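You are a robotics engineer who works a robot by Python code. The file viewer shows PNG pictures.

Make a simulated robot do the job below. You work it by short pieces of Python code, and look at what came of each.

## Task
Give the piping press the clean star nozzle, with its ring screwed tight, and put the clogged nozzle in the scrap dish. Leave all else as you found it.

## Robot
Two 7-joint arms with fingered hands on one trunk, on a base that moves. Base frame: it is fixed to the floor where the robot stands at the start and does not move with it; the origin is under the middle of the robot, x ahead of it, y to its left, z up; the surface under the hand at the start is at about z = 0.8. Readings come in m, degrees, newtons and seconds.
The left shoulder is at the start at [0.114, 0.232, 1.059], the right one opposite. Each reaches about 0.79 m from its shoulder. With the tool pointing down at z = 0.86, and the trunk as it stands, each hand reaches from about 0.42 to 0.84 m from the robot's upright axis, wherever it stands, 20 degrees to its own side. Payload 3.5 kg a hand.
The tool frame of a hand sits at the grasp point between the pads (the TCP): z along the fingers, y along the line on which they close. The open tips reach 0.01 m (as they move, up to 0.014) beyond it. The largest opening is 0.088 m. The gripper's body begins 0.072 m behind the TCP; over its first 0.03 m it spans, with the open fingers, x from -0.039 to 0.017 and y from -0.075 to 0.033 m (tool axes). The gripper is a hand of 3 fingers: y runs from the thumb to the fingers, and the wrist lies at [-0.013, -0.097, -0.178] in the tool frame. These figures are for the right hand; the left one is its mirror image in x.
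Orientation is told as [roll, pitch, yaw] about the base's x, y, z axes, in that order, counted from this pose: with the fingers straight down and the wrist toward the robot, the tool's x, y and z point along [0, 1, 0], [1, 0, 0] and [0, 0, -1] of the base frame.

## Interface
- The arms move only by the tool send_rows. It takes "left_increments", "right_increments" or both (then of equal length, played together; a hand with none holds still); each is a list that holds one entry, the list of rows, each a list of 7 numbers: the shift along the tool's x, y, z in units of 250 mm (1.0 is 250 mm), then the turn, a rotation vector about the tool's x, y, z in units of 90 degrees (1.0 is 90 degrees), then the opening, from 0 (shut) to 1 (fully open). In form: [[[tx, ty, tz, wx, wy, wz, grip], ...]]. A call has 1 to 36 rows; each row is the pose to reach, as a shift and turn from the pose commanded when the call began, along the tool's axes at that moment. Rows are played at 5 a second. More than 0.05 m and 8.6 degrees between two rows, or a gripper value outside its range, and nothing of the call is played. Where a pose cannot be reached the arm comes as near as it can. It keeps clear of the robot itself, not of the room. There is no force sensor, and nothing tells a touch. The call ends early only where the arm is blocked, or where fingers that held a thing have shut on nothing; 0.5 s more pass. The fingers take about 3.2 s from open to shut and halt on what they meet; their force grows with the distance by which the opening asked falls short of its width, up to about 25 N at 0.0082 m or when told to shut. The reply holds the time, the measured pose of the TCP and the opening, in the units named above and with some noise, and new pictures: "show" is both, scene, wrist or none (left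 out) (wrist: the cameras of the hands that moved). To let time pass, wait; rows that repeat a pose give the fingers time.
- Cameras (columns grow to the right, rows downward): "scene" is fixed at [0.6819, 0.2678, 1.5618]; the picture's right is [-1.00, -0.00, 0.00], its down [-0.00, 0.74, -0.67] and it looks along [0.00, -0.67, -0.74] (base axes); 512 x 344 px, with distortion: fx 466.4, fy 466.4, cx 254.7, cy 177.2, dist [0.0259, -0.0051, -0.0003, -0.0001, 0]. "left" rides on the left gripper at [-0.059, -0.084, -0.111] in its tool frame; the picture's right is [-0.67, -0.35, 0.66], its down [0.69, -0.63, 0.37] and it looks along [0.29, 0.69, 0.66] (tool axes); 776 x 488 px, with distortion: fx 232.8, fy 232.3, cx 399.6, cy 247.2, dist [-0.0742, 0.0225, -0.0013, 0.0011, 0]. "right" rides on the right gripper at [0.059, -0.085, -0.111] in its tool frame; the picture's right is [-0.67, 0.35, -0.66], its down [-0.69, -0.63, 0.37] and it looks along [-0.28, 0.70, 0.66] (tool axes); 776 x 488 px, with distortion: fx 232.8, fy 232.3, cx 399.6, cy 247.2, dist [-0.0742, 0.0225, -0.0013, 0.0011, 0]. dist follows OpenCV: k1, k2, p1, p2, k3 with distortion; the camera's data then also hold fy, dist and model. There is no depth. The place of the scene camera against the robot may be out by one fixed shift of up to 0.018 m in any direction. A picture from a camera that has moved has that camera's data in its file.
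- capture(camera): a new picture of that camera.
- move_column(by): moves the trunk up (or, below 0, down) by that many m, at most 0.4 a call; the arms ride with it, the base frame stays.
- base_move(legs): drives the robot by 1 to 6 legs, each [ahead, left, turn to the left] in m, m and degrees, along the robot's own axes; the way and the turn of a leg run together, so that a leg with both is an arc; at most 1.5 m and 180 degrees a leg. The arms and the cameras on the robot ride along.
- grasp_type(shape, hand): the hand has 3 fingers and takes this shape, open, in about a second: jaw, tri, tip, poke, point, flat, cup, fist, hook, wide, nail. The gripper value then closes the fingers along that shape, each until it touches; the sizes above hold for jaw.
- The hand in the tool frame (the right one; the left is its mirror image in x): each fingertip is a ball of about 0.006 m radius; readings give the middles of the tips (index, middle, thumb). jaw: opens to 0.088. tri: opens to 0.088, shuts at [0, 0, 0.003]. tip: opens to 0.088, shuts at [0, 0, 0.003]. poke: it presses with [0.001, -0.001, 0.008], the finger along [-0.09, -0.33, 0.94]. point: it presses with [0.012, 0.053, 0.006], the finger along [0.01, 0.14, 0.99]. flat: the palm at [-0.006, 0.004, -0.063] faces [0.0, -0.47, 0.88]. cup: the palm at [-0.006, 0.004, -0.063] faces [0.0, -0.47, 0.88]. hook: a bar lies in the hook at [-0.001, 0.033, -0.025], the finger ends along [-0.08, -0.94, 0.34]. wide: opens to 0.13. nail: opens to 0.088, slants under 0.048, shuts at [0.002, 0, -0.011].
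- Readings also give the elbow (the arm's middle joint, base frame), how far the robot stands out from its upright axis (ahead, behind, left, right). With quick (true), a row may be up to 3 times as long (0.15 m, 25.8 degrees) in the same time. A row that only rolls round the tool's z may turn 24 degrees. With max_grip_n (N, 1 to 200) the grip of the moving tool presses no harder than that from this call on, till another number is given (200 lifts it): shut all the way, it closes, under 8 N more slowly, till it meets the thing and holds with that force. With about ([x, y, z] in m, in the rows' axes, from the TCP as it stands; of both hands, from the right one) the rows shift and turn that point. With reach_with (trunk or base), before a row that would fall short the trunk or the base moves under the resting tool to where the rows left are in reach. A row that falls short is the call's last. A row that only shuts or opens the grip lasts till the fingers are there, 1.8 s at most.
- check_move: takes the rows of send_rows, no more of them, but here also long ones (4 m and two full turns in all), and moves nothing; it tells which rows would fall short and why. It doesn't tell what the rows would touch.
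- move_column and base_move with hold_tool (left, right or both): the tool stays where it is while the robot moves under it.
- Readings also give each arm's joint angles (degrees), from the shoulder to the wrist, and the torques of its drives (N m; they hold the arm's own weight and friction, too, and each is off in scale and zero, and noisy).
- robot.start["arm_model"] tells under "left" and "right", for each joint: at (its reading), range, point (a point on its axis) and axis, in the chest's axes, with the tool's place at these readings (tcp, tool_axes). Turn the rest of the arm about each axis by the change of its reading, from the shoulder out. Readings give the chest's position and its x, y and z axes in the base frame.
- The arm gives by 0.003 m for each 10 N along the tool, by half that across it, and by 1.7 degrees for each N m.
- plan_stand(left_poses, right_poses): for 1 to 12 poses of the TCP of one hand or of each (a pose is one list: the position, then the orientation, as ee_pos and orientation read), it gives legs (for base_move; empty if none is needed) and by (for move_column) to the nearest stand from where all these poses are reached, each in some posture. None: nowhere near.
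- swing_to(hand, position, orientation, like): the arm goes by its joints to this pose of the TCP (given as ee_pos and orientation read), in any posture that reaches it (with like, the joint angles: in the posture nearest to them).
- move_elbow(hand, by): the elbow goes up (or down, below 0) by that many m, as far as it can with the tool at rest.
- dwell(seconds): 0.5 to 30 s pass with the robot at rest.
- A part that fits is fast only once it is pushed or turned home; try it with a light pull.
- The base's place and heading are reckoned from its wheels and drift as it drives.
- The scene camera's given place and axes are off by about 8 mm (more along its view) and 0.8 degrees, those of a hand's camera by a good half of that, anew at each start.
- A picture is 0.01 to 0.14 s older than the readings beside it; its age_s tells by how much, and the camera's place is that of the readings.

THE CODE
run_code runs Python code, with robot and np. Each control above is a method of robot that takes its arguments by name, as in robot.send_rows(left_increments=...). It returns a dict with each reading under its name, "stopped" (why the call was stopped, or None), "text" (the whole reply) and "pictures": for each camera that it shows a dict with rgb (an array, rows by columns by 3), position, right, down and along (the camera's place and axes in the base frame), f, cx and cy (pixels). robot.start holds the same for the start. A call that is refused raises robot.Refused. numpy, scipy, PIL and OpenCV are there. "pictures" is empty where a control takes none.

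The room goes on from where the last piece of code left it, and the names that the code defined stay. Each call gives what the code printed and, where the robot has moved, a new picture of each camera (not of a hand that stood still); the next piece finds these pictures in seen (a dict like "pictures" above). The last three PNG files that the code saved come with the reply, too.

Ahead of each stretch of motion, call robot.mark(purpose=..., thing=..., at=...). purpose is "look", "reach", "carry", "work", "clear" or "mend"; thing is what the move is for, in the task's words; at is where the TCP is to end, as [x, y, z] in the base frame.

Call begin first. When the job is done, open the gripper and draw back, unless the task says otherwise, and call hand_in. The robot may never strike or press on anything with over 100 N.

Request:
begin()

```text
The code runs in /workdir/runs/start0.
t: 0.0
left_ee_pos: [0.534, 0.1118, 1.0484]
left_orientation: [-0.1, 0.2, 0.0]
left_width: 0.0877
left_shape: jaw
left_fingertips: [[-0.0047, 0.0491, 0.0024], [0.0089, 0.0508, 0.0028], [0.0003, -0.0501, 0.0005]]
left_joint angles: [111.5, 62.4, -59.4, 111.9, 115.5, -116.4, 111.9]
left_joint torques: [10.36, 2.9, 4.12, -1.59, -0.39, 0.0, 0.15]
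left_elbow: [0.3559, 0.3925, 1.1494]
right_ee_pos: [0.4222, -0.337, 1.0494]
right_orientation: [0.1, 0.2, 0.1]
right_width: 0.0877
right_shape: jaw
right_fingertips: [[0.0054, 0.0492, 0.0025], [-0.0086, 0.05, 0.004], [0.0005, -0.0506, 0.0011]]
right_joint angles: [52.8, 140.0, -22.4, 128.7, 132.8, -57.0, 48.4]
right_joint torques: [2.7, 6.36, 3.71, -3.78, -0.09, 0.23, 0.02]
right_elbow: [0.0534, -0.4527, 1.2508]
trunk travel left (down, up): [-0.134, 0.321]
robot x, y, heading: [-0.0013, 0.0019, 0.1]
stands out: [0.598, 0.236, 0.455, 0.529]
chest position: [0.0533, -0.0019, 1.0476]
chest axes: [[0.9627, 0.0002, -0.2706], [0.0, 1.0, 0.0006], [0.2706, -0.0006, 0.9627]]
at 0 s; pictures: scene, right, left
```

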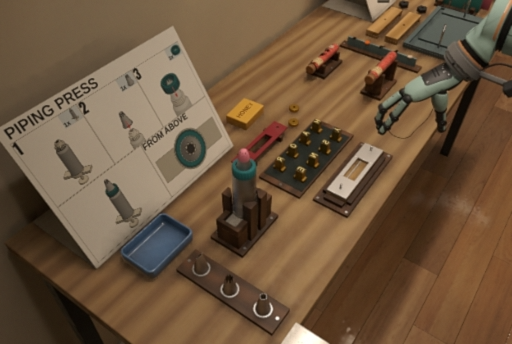

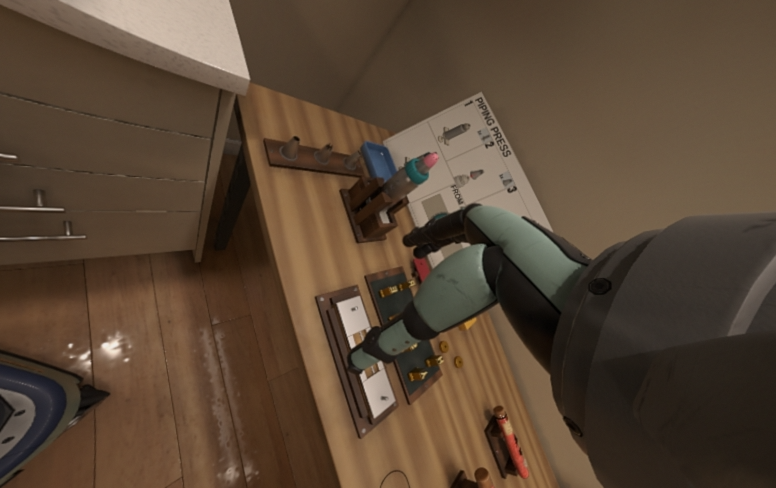

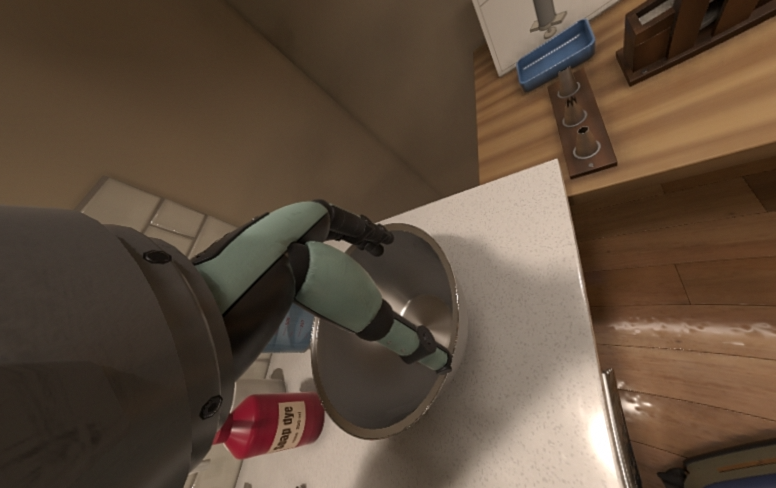

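```python
import cv2, json, os
from PIL import Image
print(robot.start.keys())
P=robot.start['pictures']
for k,v in P.items():
    print(k,{a:b for a,b in v.items() if a!='rgb'})
print(json.dumps(robot.start['arm_model'],default=lambda o:np.array(o).tolist()))
def crop(p,box,s,name):
    im=p['rgb'] if isinstance(p,dict) else p
    x0,y0,x1,y1=box
    c=cv2.resize(im[y0:y1,x0:x1],None,fx=s,fy=s,interpolation=cv2.INTER_CUBIC)
    Image.fromarray(c).save(name)
crop(P['scene'],(0,20,240,280),5,'a.png')
crop(P['scene'],(110,130,320,344),6,'b.png')
crop(P['left'],(480,0,776,200),4,'c.png')
```

```text
dict_keys(['stopped', 'text', 't', 'left_ee_pos', 'left_orientation', 'left_width', 'left_shape', 'left_fingertips', 'left_joint angles', 'left_joint torques', 'left_elbow', 'right_ee_pos', 'right_orientation', 'right_width', 'right_shape', 'right_fingertips', 'right_joint angles', 'right_joint torques', 'right_elbow', 'trunk travel left (down, up)', 'robot x, y, heading', 'stands out', 'chest position', 'chest axes', 'pictures', 'arm_model'])
scene {'position': array([0.6819, 0.2678, 1.5618]), 'right': array([-1.    , -0.0031,  0.    ]), 'down': array([-0.0023,  0.739 , -0.6737]), 'along': array([ 0.0021, -0.6737, -0.739 ]), 'f': 466.4, 'cx': 254.7, 'cy': 177.2, 'fy': 466.4, 'dist': array([ 0.0259, -0.0051, -0.0003, -0.0001,  0.    ]), 'model': 'radial', 'age_s': 0.026}
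right {'position': array([ 0.3374, -0.279 ,  1.1609]), 'right': array([ 0.3491, -0.6701,  0.655 ]), 'down': array([-0.631 , -0.6849, -0.3644]), 'along': array([ 0.6929, -0.286 , -0.662 ]), 'f': 232.8, 'cx': 399.6, 'cy': 247.2, 'fy': 232.3, 'dist': array([-0.0742,  0.0225, -0.0013,  0.0011,  0.    ]), 'model': 'radial', 'age_s': 0.019}
left {'position': array([0.4501, 0.0548, 1.1594]), 'right': array([-0.3487, -0.67  , -0.6554]), 'down': array([-0.629 ,  0.6856, -0.3664]), 'along': array([ 0.6948,  0.2844, -0.6605]), 'f': 232.8, 'cx': 399.6, 'cy': 247.2, 'fy': 232.3, 'dist': array([-0.0742,  0.0225, -0.0013,  0.0011,  0.    ]), 'model': 'radial', 'age_s': 0.023}
{"left": {"at": [111.45, 62.42, -59.41, 111.85, 115.52, -116.36, 111.86], "range": [[-66.0, 170.0], [-23.0, 147.0], [-147.0, 147.0], [2.0, 144.0], [-164.0, 164.0], [-164.0, 164.0], [-172.0, 172.0]], "point": [[0.0362, 0.1737, 0.0004], [0.0547, 0.233, 0.0264], [0.1138, 0.2874, 0.0677], [0.2626, 0.3917, 0.1783], [0.2943, 0.3123, 0.2218], [0.3157, 0.1271, 0.2768], [0.3595, 0.127, 0.2436]], "axis": [[0.0008, -0.9555, -0.2949], [-0.3688, -0.2745, 0.8881], [-0.654, -0.6023, -0.4577], [0.6536, -0.1452, -0.7428], [-0.1101, 0.9527, -0.2831], [-0.884, 0.3222, -0.3387], [-0.797, 0.0006, 0.604]], "slides": [false, false, false, false, false, false, false], "tcp": [0.4575, 0.1143, 0.1322], "tool_axes": [[0.0001, 1.0, -0.0008], [0.962, 0.0001, 0.273], [0.273, -0.0008, -0.962]]}, "right": {"at": [52.79, 140.01, -22.42, 128.74, 132.79, -57.0, 48.4], "range": [[-66.0, 170.0], [-23.0, 147.0], [-147.0, 147.0], [2.0, 144.0], [-164.0, 164.0], [-164.0, 164.0], [-172.0, 172.0]], "point": [[0.0362, -0.1724, 0.0006], [0.052, -0.2374, 0.0082], [0.0128, -0.3012, 0.0588], [-0.0552, -0.4509, 0.1938], [0.0325, -0.4297, 0.2264], [0.2084, -0.3495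, 0.2465], [0.2523, -0.3495, 0.2132]], "axis": [[-0.0012, -0.9552, 0.2961], [-0.6021, -0.2357, -0.7628], [-0.4338, -0.7055, 0.5604], [-0.39, 0.7077, 0.5891], [0.905, 0.4127, 0.1033], [0.7901, -0.5742, 0.2144], [0.7968, -0.0003, -0.6043]], "slides": [false, false, false, false, false, false, false], "tcp": [0.3501, -0.3369, 0.1018], "tool_axes": [[-0.0005, 1.0, -0.0011], [0.9621, 0.0008, 0.2727], [0.2727, -0.001, -0.9621]]}}
at 0 s; pictures: a.png, b.png, c.png
```

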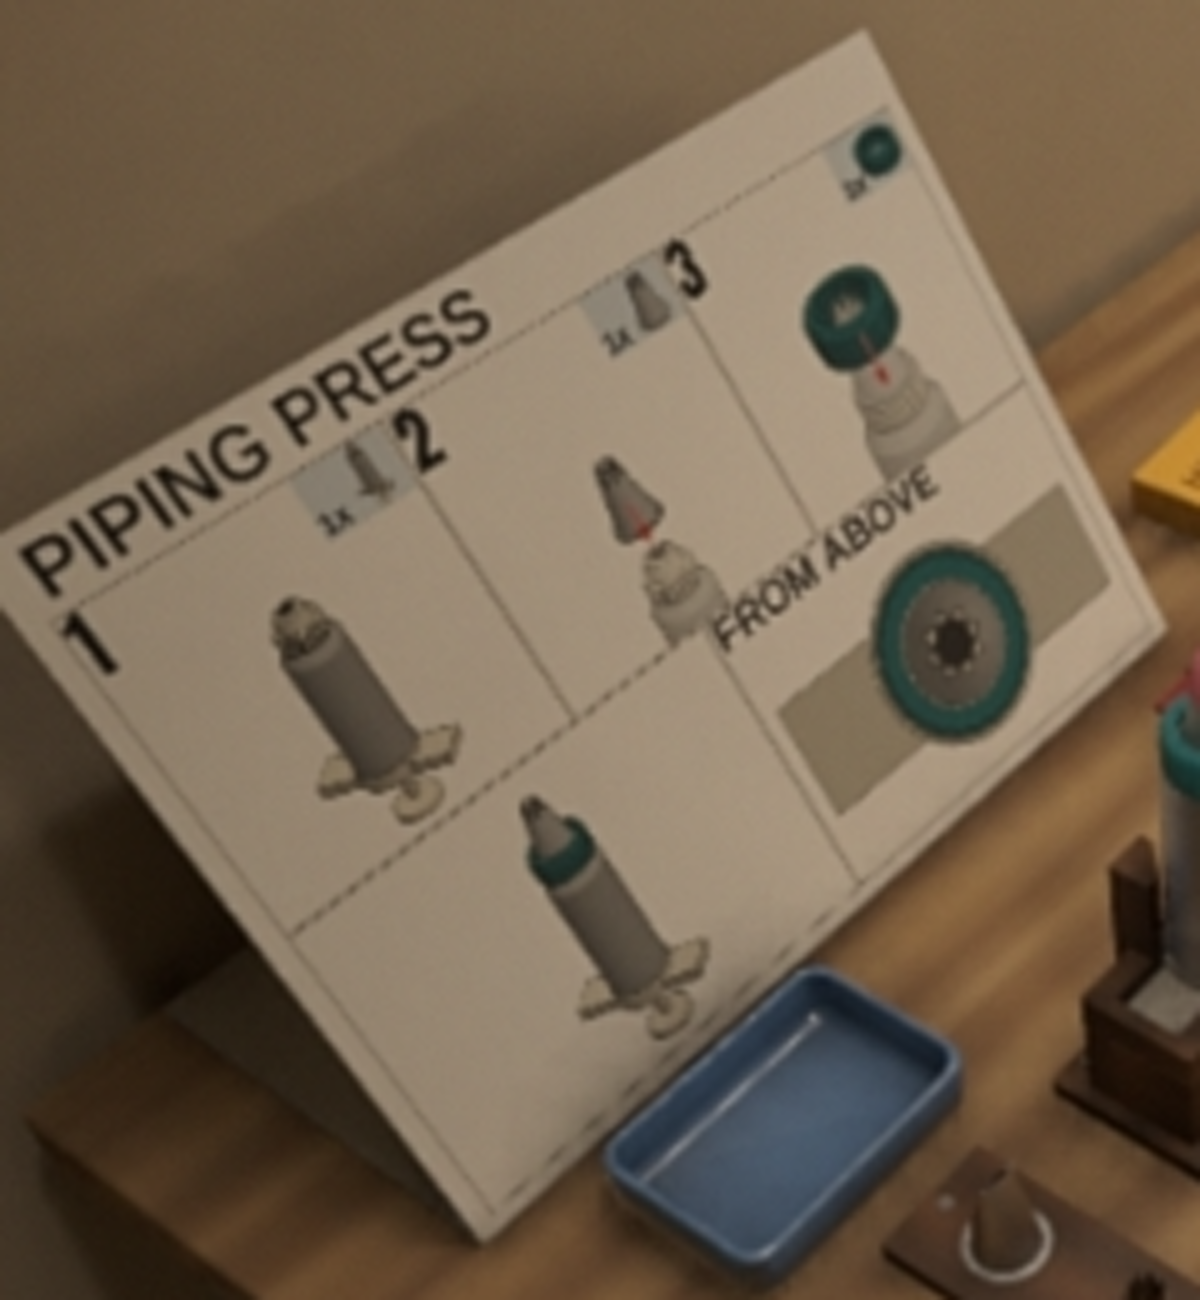

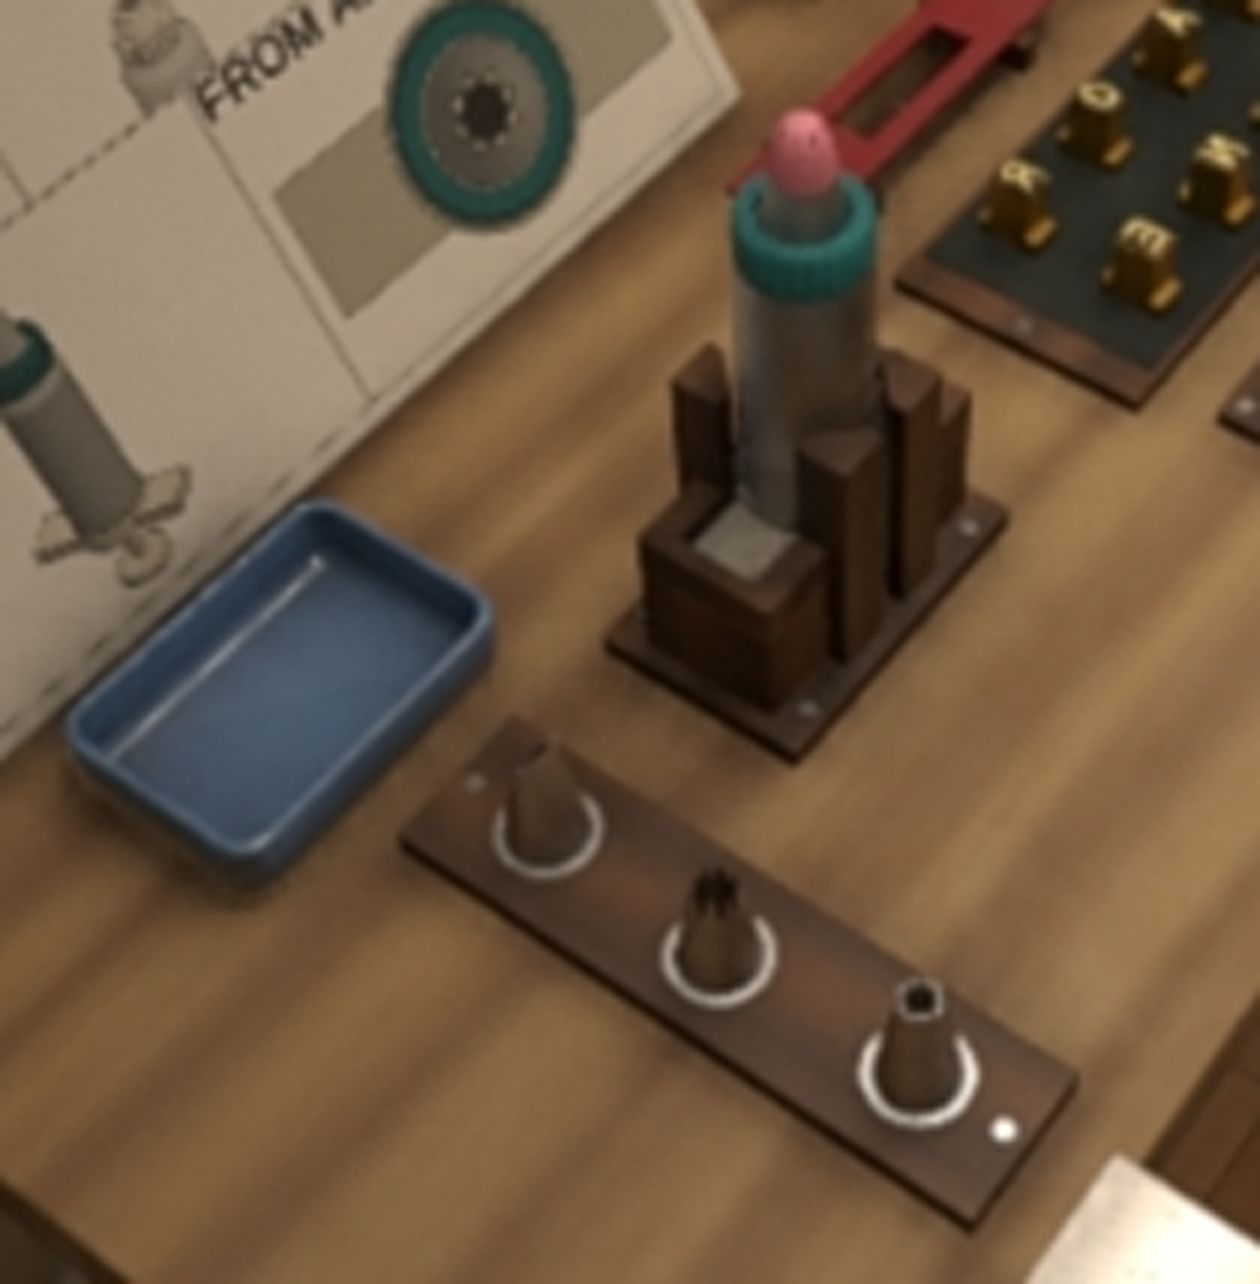

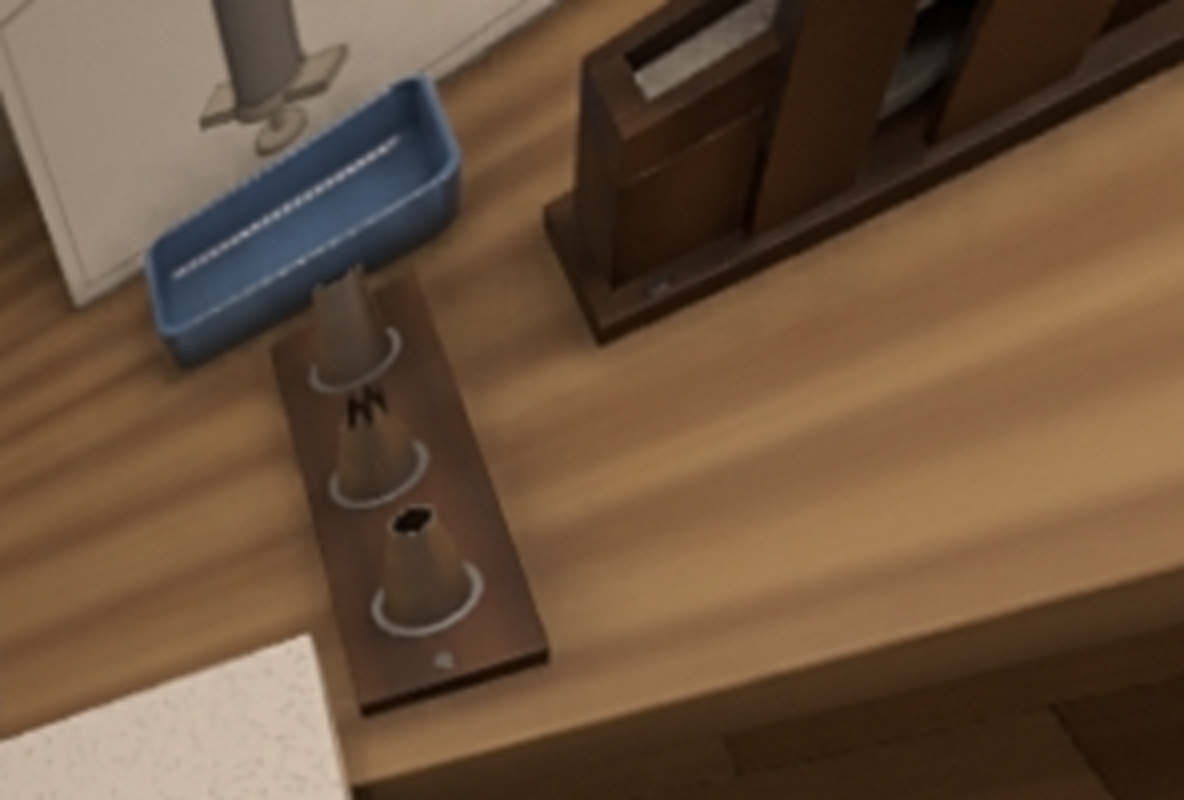

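```python
def cap(cam,n=4):
    ps=[]
    for i in range(n):
        r=robot.capture(camera=cam)
        ps.append(r['pictures'][cam])
    p=dict(ps[-1]); p['rgb']=np.mean([q['rgb'].astype(float) for q in ps],0).round().astype(np.uint8)
    for k in ['position','right','down','along']:
        p[k]=np.mean([q[k] for q in ps],0)
    return p
S0=cap('scene',6);R0=cap('right',6);L0=cap('left',6)
print(robot.capture(camera='scene')['text'])
crop(R0,(250,120,460,260),6,'a.png')
crop(S0,(200,135,290,265),9,'b.png')
crop(L0,(530,40,650,190),7,'c.png')
```

```text
taken
at 0 s; pictures: a.png, b.png, c.png
```

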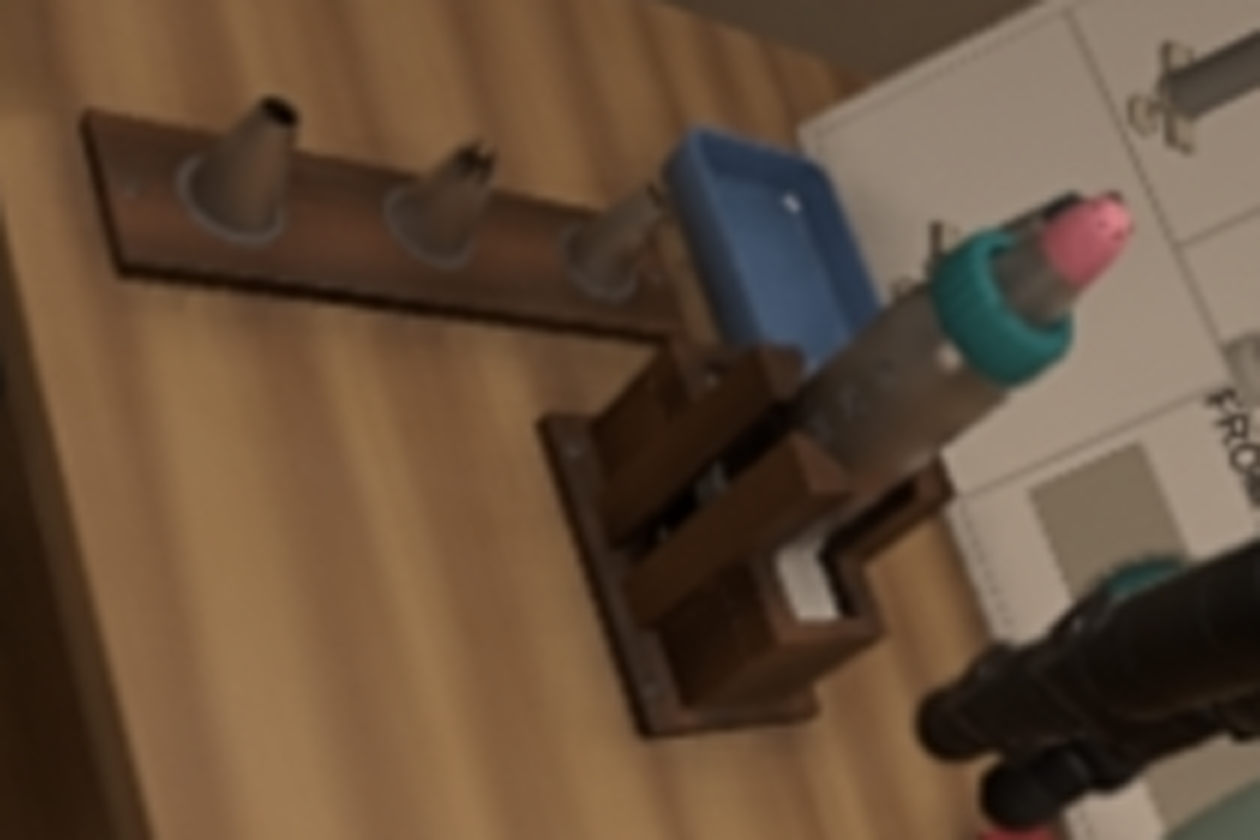

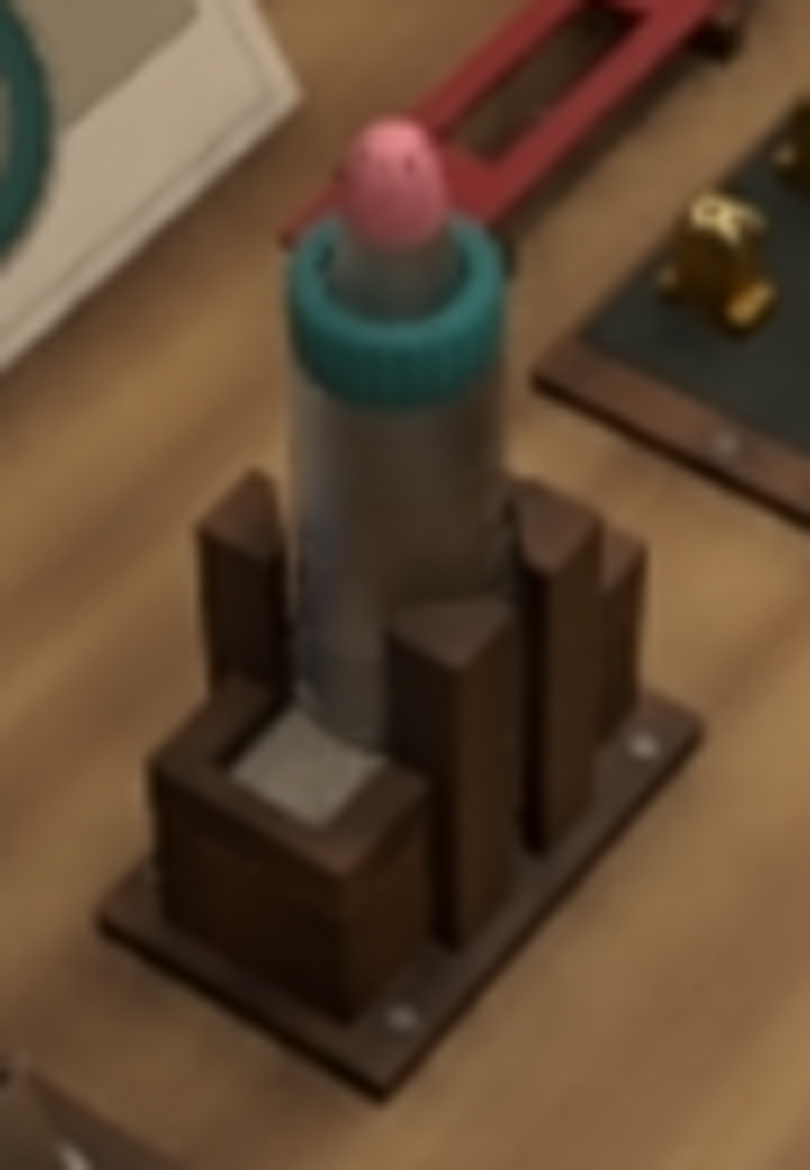

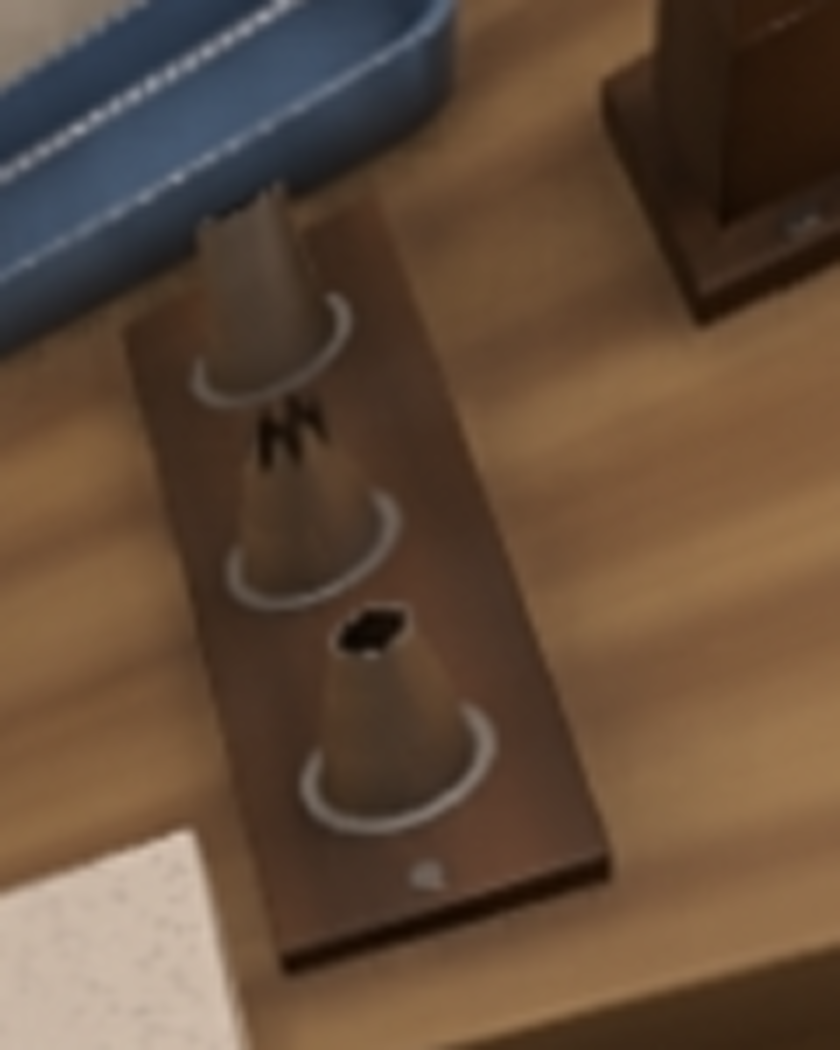

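```python
from scipy.spatial.transform import Rotation as Rot
from scipy.optimize import least_squares
np.set_printoptions(precision=4,suppress=True,linewidth=160)
def K(p): return np.array([[p['f'],0,p['cx']],[0,p['fy'],p['cy']],[0,0,1.]])
def Rc(p):
    M=np.array([p['right'],p['down'],p['along']]).T
    u,s,vt=np.linalg.svd(M); return u@vt
def ray(p,uv):
    n=cv2.undistortPointsIter(np.array([[uv]],float),K(p),np.array(p['dist']),None,None,(cv2.TERM_CRITERIA_COUNT|cv2.TERM_CRITERIA_EPS,100,1e-10))[0,0]
    d=Rc(p)@np.array([n[0],n[1],1]); return np.array(p['position']),d/np.linalg.norm(d)
def proj(p,X):
    X=np.atleast_2d(X).astype(float); Xc=(X-p['position'])@Rc(p)
    return cv2.projectPoints(Xc,np.zeros(3),np.zeros(3),K(p),np.array(p['dist']))[0][:,0]
def tri(obs):
    A=np.zeros((3,3));b=np.zeros(3)
    for p,uv in obs:
        o,d=ray(p,uv);M=np.eye(3)-np.outer(d,d);A+=M;b+=M@o
    X=np.linalg.solve(A,b)
    return X,np.array([np.linalg.norm(np.cross(X-ray(p,uv)[0],ray(p,uv)[1])) for p,uv in obs])
def onz(p,uv,z):
    o,d=ray(p,uv);return o+d*(z-o[2])/d[2]
def un(xy,x0,y0,s): return (x0+(xy[0]+.5)/s-.5,y0+(xy[1]+.5)/s-.5)
C={'roundtip':[(919,998),(279,112),(371,631)],'startip':[(716,885),(478,157),(293,418)],
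'roundbase':[(918,1075),(232,195),(398,763)],'starbase':[(719,958),(430,225),(314,547)],'flatbase':[(548,828),(600,260),(272,348)],
'rscrew':[(1003,1130),(127,187),(427,877)],'rc1':[(1075,1078),(122,265),(607,855)],'rc2':[(972,1215),(88,110),(283,955)],
'sc':[(795,752),(548,415),(702,295)],'ss1':[(808,708),(573,447),(803,222)],'ss2':[(968,527),(653,692),None],'pink':[(803,120),(1120,212),None],'ringtop':[(805,210),(1030,282),None]}
OBS={}
for k,(s,r,l) in C.items():
    obs=[(S0,un(s,110,130,6)),(R0,un(r,250,120,6))]
    if l: obs.append((L0,un(l,530,40,7)))
    OBS[k]=obs
    print(k,*tri(obs), tri(obs[1:]) if l else '')
```

```text
roundtip [ 0.6744 -0.1318  0.8431] [0.0149 0.0055 0.0106] (array([ 0.6759, -0.1387,  0.8473]), array([0.0033, 0.0033]))
startip [ 0.7323 -0.1708  0.8403] [0.0155 0.0052 0.0115] (array([ 0.7318, -0.1777,  0.846 ]), array([0.0038, 0.0038]))
roundbase [ 0.6744 -0.1307  0.8023] [0.0167 0.0056 0.0118] (array([ 0.6746, -0.1384,  0.8086]), array([0.0029, 0.0029]))
starbase [ 0.7335 -0.1699  0.8017] [0.017  0.0056 0.0124] (array([ 0.7328, -0.1773,  0.8084]), array([0.0036, 0.0036]))
flatbase [ 0.788  -0.2141  0.8034] [0.0168 0.0058 0.012 ] (array([ 0.7868, -0.221 ,  0.81  ]), array([0.0035, 0.0035]))
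rscrew [ 0.6502 -0.1136  0.7991] [0.0154 0.0048 0.0117] (array([ 0.651 , -0.1208,  0.8045]), array([0.0038, 0.0038]))
rc1 [ 0.6285 -0.1318  0.7967] [0.0161 0.0052 0.0118] (array([ 0.6297, -0.1393,  0.8022]), array([0.0035, 0.0035]))
rc2 [ 0.6604 -0.0877  0.7987] [0.0153 0.0053 0.0108] (array([ 0.662 , -0.0949,  0.8033]), array([0.0029, 0.0029]))
sc [ 0.7114 -0.2444  0.7994] [0.0164 0.0061 0.0115] (array([ 0.7119, -0.2513,  0.8049]), array([0.0035, 0.0035]))
ss1 [ 0.7065 -0.2589  0.802 ] [0.0157 0.0055 0.0112] (array([ 0.7057, -0.2652,  0.8084]), array([0.0033, 0.0033]))
ss2 [ 0.6544 -0.3353  0.7884] [0.0099 0.0099] 
pink [ 0.705  -0.3167  1.0035] [0.0083 0.0083] 
ringtop [ 0.7056 -0.3152  0.9691] [0.0095 0.0095]
at 0 s; pictures: none, as the robot has not moved
```

```python
print('counter corner',tri([(S0,(296,322.5)),(L0,(557,159)),(R0,(249,80))]),tri([(L0,(557,159)),(R0,(249,80))]))
zc=tri([(L0,(557,159)),(R0,(249,80))])[0][2]
for uv in [(620,488),(590,320),(380,222)]: print('counter',onz(L0,uv,zc))
for uv in [(570,196),(776,150),(480,180),(474,55)]: print('tableL',onz(L0,uv,0.8))
for uv in [(238,98),(333,488)]: print('tableR',onz(R0,uv,0.8))
for uv in [(197,262),(0,264),(108,393),(80,385),(0,350)]: print('floorR',onz(R0,uv,0.0),onz(R0,uv,0.2))
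for uv in [(657,478),(776,455)]: print('floorL',onz(L0,uv,0.0),onz(L0,uv,0.2))
for uv in [(122,250),(163,213),(192,232),(152,272)]: print('dish',onz(S0,uv,0.8))
for uv in [(97,268),(233,146)]: print('card bottom',onz(S0,uv,0.78))
print('card top',tri([(S0,(-2,128)),(R0,(480,93))]))
R00=np.array([[0,1,0],[1,0,0],[0,0,-1.]]).T
def Rt(o): return Rot.from_euler('xyz',o,degrees=True).as_matrix()@R00
def eul(R): return Rot.from_matrix(R@R00.T).as_euler('xyz',degrees=True)
pr=[0.705,-0.32,0.962]
for y in [-120,-90,-60,-30,0,30,60,90,120,150]:
    r=robot.plan_stand(right_poses=[pr+[0,0,y]])
    print(y,r['text'])
print(robot.plan_stand(right_poses=[[0.86,-0.26,0.83,0,0,0],[0.733,-0.177,0.825,0,0,0],pr+[0,0,0]])['text'])
print(robot.plan_stand(left_poses=[[0.86,-0.26,0.83,0,0,-60],[0.733,-0.177,0.825,0,0,-60],pr+[0,0,-60]],right_poses=[pr+[0,0,y] for y in (-60,0,60,90)])['text'])
```

```text
counter corner (array([ 0.6276, -0.0565,  0.8999]), array([0.0146, 0.0098, 0.006 ])) (array([ 0.6308, -0.0636,  0.9022]), array([0.0028, 0.0028]))
counter [0.3984 0.1101 0.9022]
counter [0.4864 0.0427 0.9022]
counter [0.8106 0.176  0.9022]
tableL [ 0.6421 -0.0722  0.8   ]
tableL [ 0.5377 -0.197   0.8   ]
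tableL [ 0.7979 -0.0144  0.8   ]
tableL [ 1.1675 -0.285   0.8   ]
tableR [ 0.6852 -0.0099  0.8   ]
tableR [ 0.3052 -0.5181  0.8   ]
floorR [ 0.6352 -0.0254  0.    ] [ 0.5839 -0.0691  0.2   ]
floorR [0.3573 0.2486 0.    ] [0.3539 0.1577 0.2   ]
floorR [ 0.2101 -0.1821  0.    ] [ 0.2321 -0.1988  0.2   ]
floorR [ 0.2056 -0.1185  0.    ] [ 0.2283 -0.1461  0.2   ]
floorR [0.22   0.0575 0.    ] [ 0.2402 -0.0005  0.2   ]
floorL [0.214  0.2002 0.    ] [0.2548 0.1751 0.2   ]
floorL [ 0.2079 -0.0459  0.    ] [ 0.2497 -0.0286  0.2   ]
dish [ 0.9396 -0.2357  0.8   ]
dish [ 0.873  -0.3261  0.8   ]
dish [ 0.8087 -0.2783  0.8   ]
dish [ 0.8745 -0.1873  0.8   ]
card bottom [ 0.9862 -0.208   0.78  ]
card bottom [ 0.7368 -0.5467  0.78  ]
card top (array([ 1.1045, -0.311 ,  1.0493]), array([0.0029, 0.0029]))
-120 legs: [[0.225, -0.15, 0.0]]
by: 0.0
-90 legs: [[0.15, -0.075, 0.0]]
by: 0.0
-60 legs: [[0.15, -0.075, 0.0]]
by: 0.0
-30 legs: [[0.0, 0.0, 15.0]]
by: 0.0
0 legs: [[0.075, -0.075, 0.0]]
by: 0.0
30 legs: [[0.075, -0.075, 0.0]]
by: 0.0
60 legs: [[0.15, -0.075, 0.0]]
by: 0.0
90 legs: [[0.15, -0.15, 0.0]]
by: 0.0
120 legs: [[0.225, -0.15, 0.0]]
by: 0.0
150 legs: [[0.225, -0.15, 0.0]]
by: 0.0
legs: [[0.15, -0.075, 0.0]]
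by: -0.1
legs: [[0.225, -0.225, 0.0]]
by: -0.1
at 0 s; pictures: scene
```

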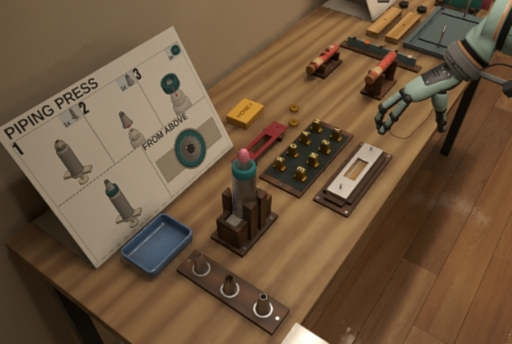

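```python
st=robot.start
def relrow(p0,R0_,p,R,g):
    t=R0_.T@(np.array(p)-p0)/0.25
    w=Rot.from_matrix(R0_.T@R).as_rotvec(degrees=True)/90
    return [float(a) for a in list(t)+list(w)+[g]]
def chk(hand,poses,st):
    p0=np.array(st[hand+'_ee_pos']);R0_=Rt(st[hand+'_orientation'])
    rows=[relrow(p0,R0_,q[:3],Rt(q[3:6]),0.6) for q in poses]
    return robot.check_move(**{hand+'_increments':[rows]})
def rel(p,b):
    c,s=np.cos(np.radians(b[2])),np.sin(np.radians(b[2]))
    d=np.array(p[:2])-b[:2]
    return [c*d[0]+s*d[1],-s*d[0]+c*d[1],p[2]]
for b in [(0.146,-0.172,0),(0.15,-0.17,-20)]:
    q=rel(pr,np.array(b));print(b,q)
    for hand in ['right','left']:
        for sg in (1,-1):
            r=chk(hand,[q+[0,0,sg*y] for y in range(0,171,10)],st)
            print(hand,sg,r['text'][:330].replace('\n',' | '))
# bowl / bottle on the counter
for z in (0.96,1.0):
    print([onz(L0,uv,z) for uv in [(458,300),(400,224),(312,350),(370,438)]])
```

```text
(0.146, -0.172, 0) [np.float64(0.5589999999999999), np.float64(-0.14800000000000002), 0.962]
right 1 right hand would fall short: row 14, 15, 16, 17, 18 (row 14: joint 5 at its end (1 is at the shoulder); short by 0.002 m and 6.0 degrees; another posture of the arm reaches the last pose; with reach_with the robot looks for a place from which the rows are in reach) | right fingertips at the last pose, as now bent (base frame): [[0
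right -1 right hand would fall short: row 11, 12, 13, 14, 15, 16, 17, 18 (row 11: joint 5, 7 at its end (1 is at the shoulder); short by 0.001 m and 5.0 degrees; another posture of the arm reaches the last pose; with reach_with the robot looks for a place from which the rows are in reach) | right fingertips at the last pose, as now bent (b
left 1 left hand would fall short: row 5, 6, 7, 8, 9, 10, 11, 12, 13, 14, 15, 16, 17, 18 (row 5: the arm would meet the robot's body; short by 0.0 m and 13.0 degrees; no clear posture reaches the last pose from here; it does with the base 0.2 m ahead and 0.0 to the left; with reach_with the robot looks for a place from which the rows a
left -1 left hand would fall short: row 14, 15, 16, 17, 18 (row 14: the arm is stretched; short by 0.0 m and 11.0 degrees; no clear posture reaches the last pose from here; it does with the base 0.2 m ahead and 0.0 to the left; with reach_with the robot looks for a place from which the rows are in reach) | left fingertips at the last pose
(0.15, -0.17, -20) [np.float64(0.5728324260350295), np.float64(0.04886728642785987), 0.962]
right 1 right hand would fall short: row 1, 2, 16, 17, 18 (row 1: the arm would meet the other arm; short by 0.021 m and 0.0 degrees; no clear posture reaches the last pose from here; it does with the base 0.1 m ahead and 0.0 to the left; it does with the tool turned by [17.0, -25.0, 0.0] degrees about the base axes; with reach_with the
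right -1 right hand would fall short: row 1, 2, 3, 4, 5, 6, 7, 8, 9, 10, 11, 12, 13, 14, 15, 16, 17, 18 (row 1: the arm would meet the other arm; short by 0.021 m and 0.0 degrees; no clear posture reaches the last pose from here; it does with the base 0.071 m ahead and 0.071 to the left; it does with the tool turned by [5.0, -30.0, 0.0] 
left 1 left hand would fall short: row 10, 11, 12, 13, 14, 15, 16, 17, 18 (row 10: joint 5, 7 at its end (1 is at the shoulder); short by 0.002 m and 6.0 degrees; no clear posture reaches the last pose from here; it does with the base 0.1 m ahead and 0.0 to the left; it does with the tool turned by [-5.0, -30.0, 0.0] degrees about the 
left -1 left hand would fall short: row 15, 16, 17, 18 (row 15: joint 5 at its end (1 is at the shoulder); short by 0.001 m and 4.0 degrees; another posture of the arm reaches the last pose; with reach_with the robot looks for a place from which the rows are in reach) | left fingertips at the last pose, as now bent (base frame): [[0.523, 
[array([0.5514, 0.1144, 0.96  ]), array([0.6916, 0.1233, 0.96  ]), array([0.639, 0.352, 0.96 ]), array([0.4949, 0.2715, 0.96  ])]
[array([0.5311, 0.1025, 1.    ]), array([0.6432, 0.1096, 1.    ]), array([0.6011, 0.2924, 1.    ]), array([0.4859, 0.228 , 1.    ])]
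at 0 s; pictures: scene
```

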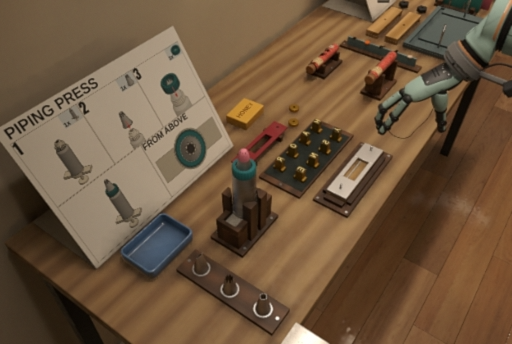

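```python
print('leg',onz(S0,(440,183),0))
for b in [(0.146,-0.172,0),(0.14,-0.19,0),(0.13,-0.21,0)]:
    b=np.array(b)
    Lp=dict(L0);Lp['position']=L0['position']+[b[0],b[1],0]
    print(b,proj(Lp,[pr,[0.705,-0.32,1.05],[0.733,-0.177,0.83]]).round())
    seq=[(pr,30),([0.705,-0.32,1.03],30),([0.80,-0.28,1.0],30),([0.865,-0.265,0.83],30),([0.80,-0.22,0.92],30),([0.733,-0.177,0.9],30),([0.733,-0.177,0.825],30),([0.733,-0.19,0.9],30),([0.72,-0.25,1.02],30),([0.705,-0.32,1.03],30)]
    r=chk('right',[rel(p,b)+[0,0,y] for p,y in seq],st);print(r['text'][:400])
    q=rel(pr,b)
    for sg in (1,-1):
        r=chk('right',[q+[0,0,sg*y] for y in range(0,171,10)],st)
        print(sg,r['text'][:200].replace('\n',' | '))
```

```text
leg [-0.1409 -1.1234  0.    ]
[ 0.146 -0.172  0.   ] [[ 756.   35.]
 [1095. -439.]
 [ 559.  242.]]
every row is in reach
right fingertips at the last pose, as now bent (base frame): [[0.598, -0.12, 1.029], [0.606, -0.132, 1.028], [0.515, -0.174, 1.03]]
1 right hand would fall short: row 14, 15, 16, 17, 18 (row 14: joint 5 at its end (1 is at the shoulder); short by 0.002 m and 6.0 degrees; another posture of the arm reaches the last pose; with reach_w
-1 right hand would fall short: row 11, 12, 13, 14, 15, 16, 17, 18 (row 11: joint 5, 7 at its end (1 is at the shoulder); short by 0.001 m and 5.0 degrees; another posture of the arm reaches the last pos
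[ 0.14 -0.19  0.  ] [[ 702.   67.]
 [ 836. -198.]
 [ 544.  249.]]
every row is in reach
right fingertips at the last pose, as now bent (base frame): [[0.604, -0.102, 1.029], [0.612, -0.114, 1.028], [0.521, -0.156, 1.03]]
1 right hand would fall short: row 14, 15, 16, 17, 18 (row 14: joint 5 at its end (1 is at the shoulder); short by 0.001 m and 4.0 degrees; another posture of the arm reaches the last pose; with reach_w
-1 right hand would fall short: row 11, 12, 13, 14, 15, 16, 17, 18 (row 11: joint 5, 7 at its end (1 is at the shoulder); short by 0.002 m and 6.0 degrees; another posture of the arm reaches the last pos
[ 0.13 -0.21  0.  ] [[653.  93.]
 [691. -71.]
 [527. 254.]]
every row is in reach
right fingertips at the last pose, as now bent (base frame): [[0.614, -0.082, 1.029], [0.622, -0.094, 1.028], [0.531, -0.136, 1.03]]
1 right hand would fall short: row 15, 16, 17, 18 (row 15: joint 5 at its end (1 is at the shoulder); short by 0.002 m and 11.0 degrees; another posture of the arm reaches the last pose; with reach_with
-1 right hand would fall short: row 11, 12, 13, 14, 15, 16, 17, 18 (row 11: joint 5, 7 at its end (1 is at the shoulder); short by 0.002 m and 9.0 degrees; another posture of the arm reaches the last pos
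at 0 s; pictures: scene
```

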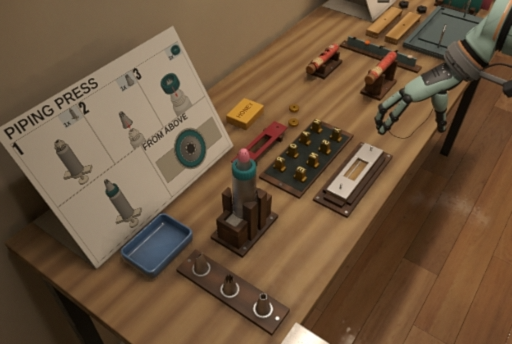

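```python
robot.mark(purpose='reach',thing='ring of the piping press',at=[0.552,-0.557,1.049])
st=robot.base_move(legs=[[0.13,-0.22,0]])
print(st['text'])
S1=cap('scene',6);R1=cap('right',6);L1=cap('left',6)
```

```text
t: 2.4
left_ee_pos: [0.6658, -0.1118, 1.0495]
left_orientation: [0.1, 0.1, -0.2]
left_width: 0.0877
left_shape: jaw
left_fingertips: [[-0.0047, 0.0491, 0.0024], [0.0089, 0.0508, 0.0028], [0.0003, -0.0501, 0.0005]]
left_joint angles: [111.5, 62.4, -59.5, 111.8, 115.6, -116.4, 111.9]
left_joint torques: [10.39, 3.26, 4.15, -1.5, -0.46, 0.05, 0.13]
left_elbow: [0.4887, 0.168, 1.1523]
right_ee_pos: [0.5525, -0.5615, 1.0497]
right_orientation: [0.2, 0.1, -0.2]
right_width: 0.0878
right_shape: jaw
right_fingertips: [[0.0054, 0.0492, 0.0025], [-0.0086, 0.05, 0.004], [0.0005, -0.0506, 0.0011]]
right_joint angles: [52.8, 140.0, -22.4, 128.7, 132.9, -57.1, 48.3]
right_joint torques: [2.73, 6.7, 3.85, -3.57, -0.13, 0.27, 0.03]
right_elbow: [0.1822, -0.6734, 1.2503]
trunk travel left (down, up): [-0.134, 0.321]
robot x, y, heading: [0.1366, -0.2247, -0.6]
stands out: [0.598, 0.265, 0.455, 0.529]
chest position: [0.186, -0.2221, 1.048]
chest axes: [[0.9627, -0.0047, -0.2705], [0.005, 1.0, 0.0004], [0.2705, -0.0018, 0.9627]]
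at 2 s; pictures: scene, right, left
```

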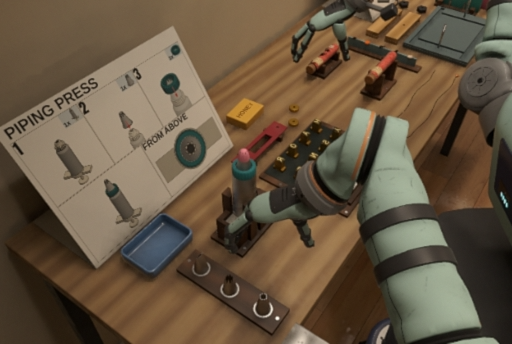

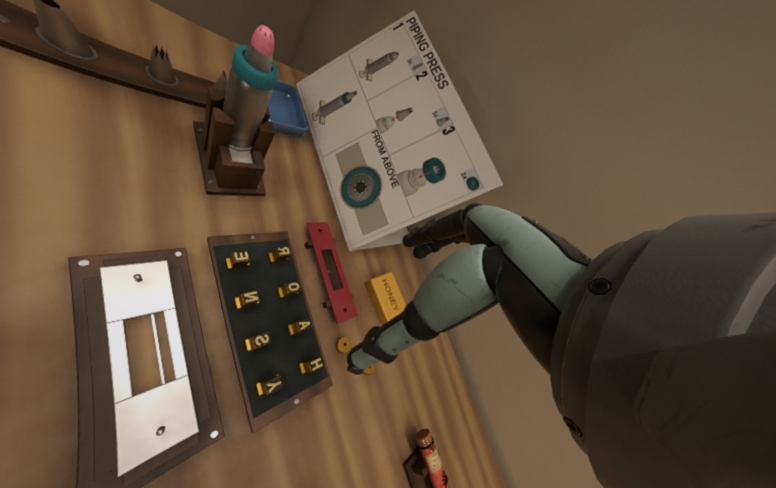

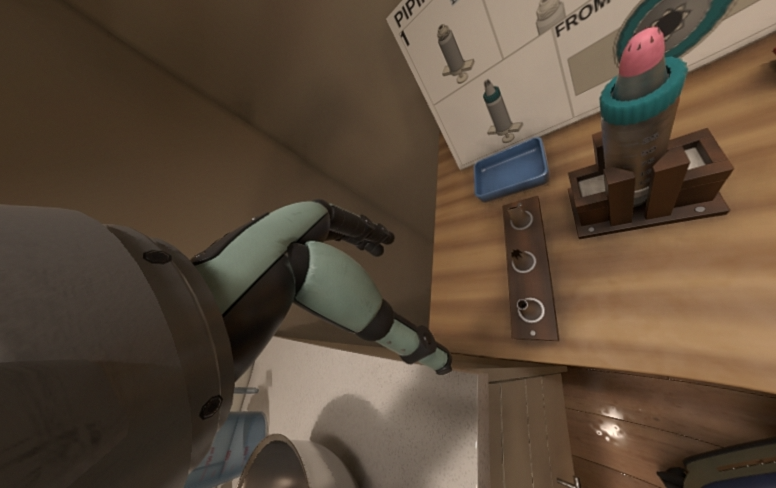

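```python
crop(R1,(290,0,510,260),5,'a.png')
crop(R1,(130,10,330,270),5,'b.png')
crop(L1,(460,10,750,350),4,'c.png')
for p in (S0,S1,R1,L1): print(p['position'],p['along'])
```

```text
[0.6819 0.2678 1.5618] [ 0.0021 -0.6737 -0.739 ]
[0.6819 0.2678 1.5618] [ 0.0021 -0.6737 -0.739 ]
[ 0.4688 -0.5025  1.1598] [ 0.6918 -0.2876 -0.6623]
[ 0.5815 -0.1685  1.1601] [ 0.695   0.282  -0.6613]
at 2 s; pictures: a.png, b.png, c.png
```

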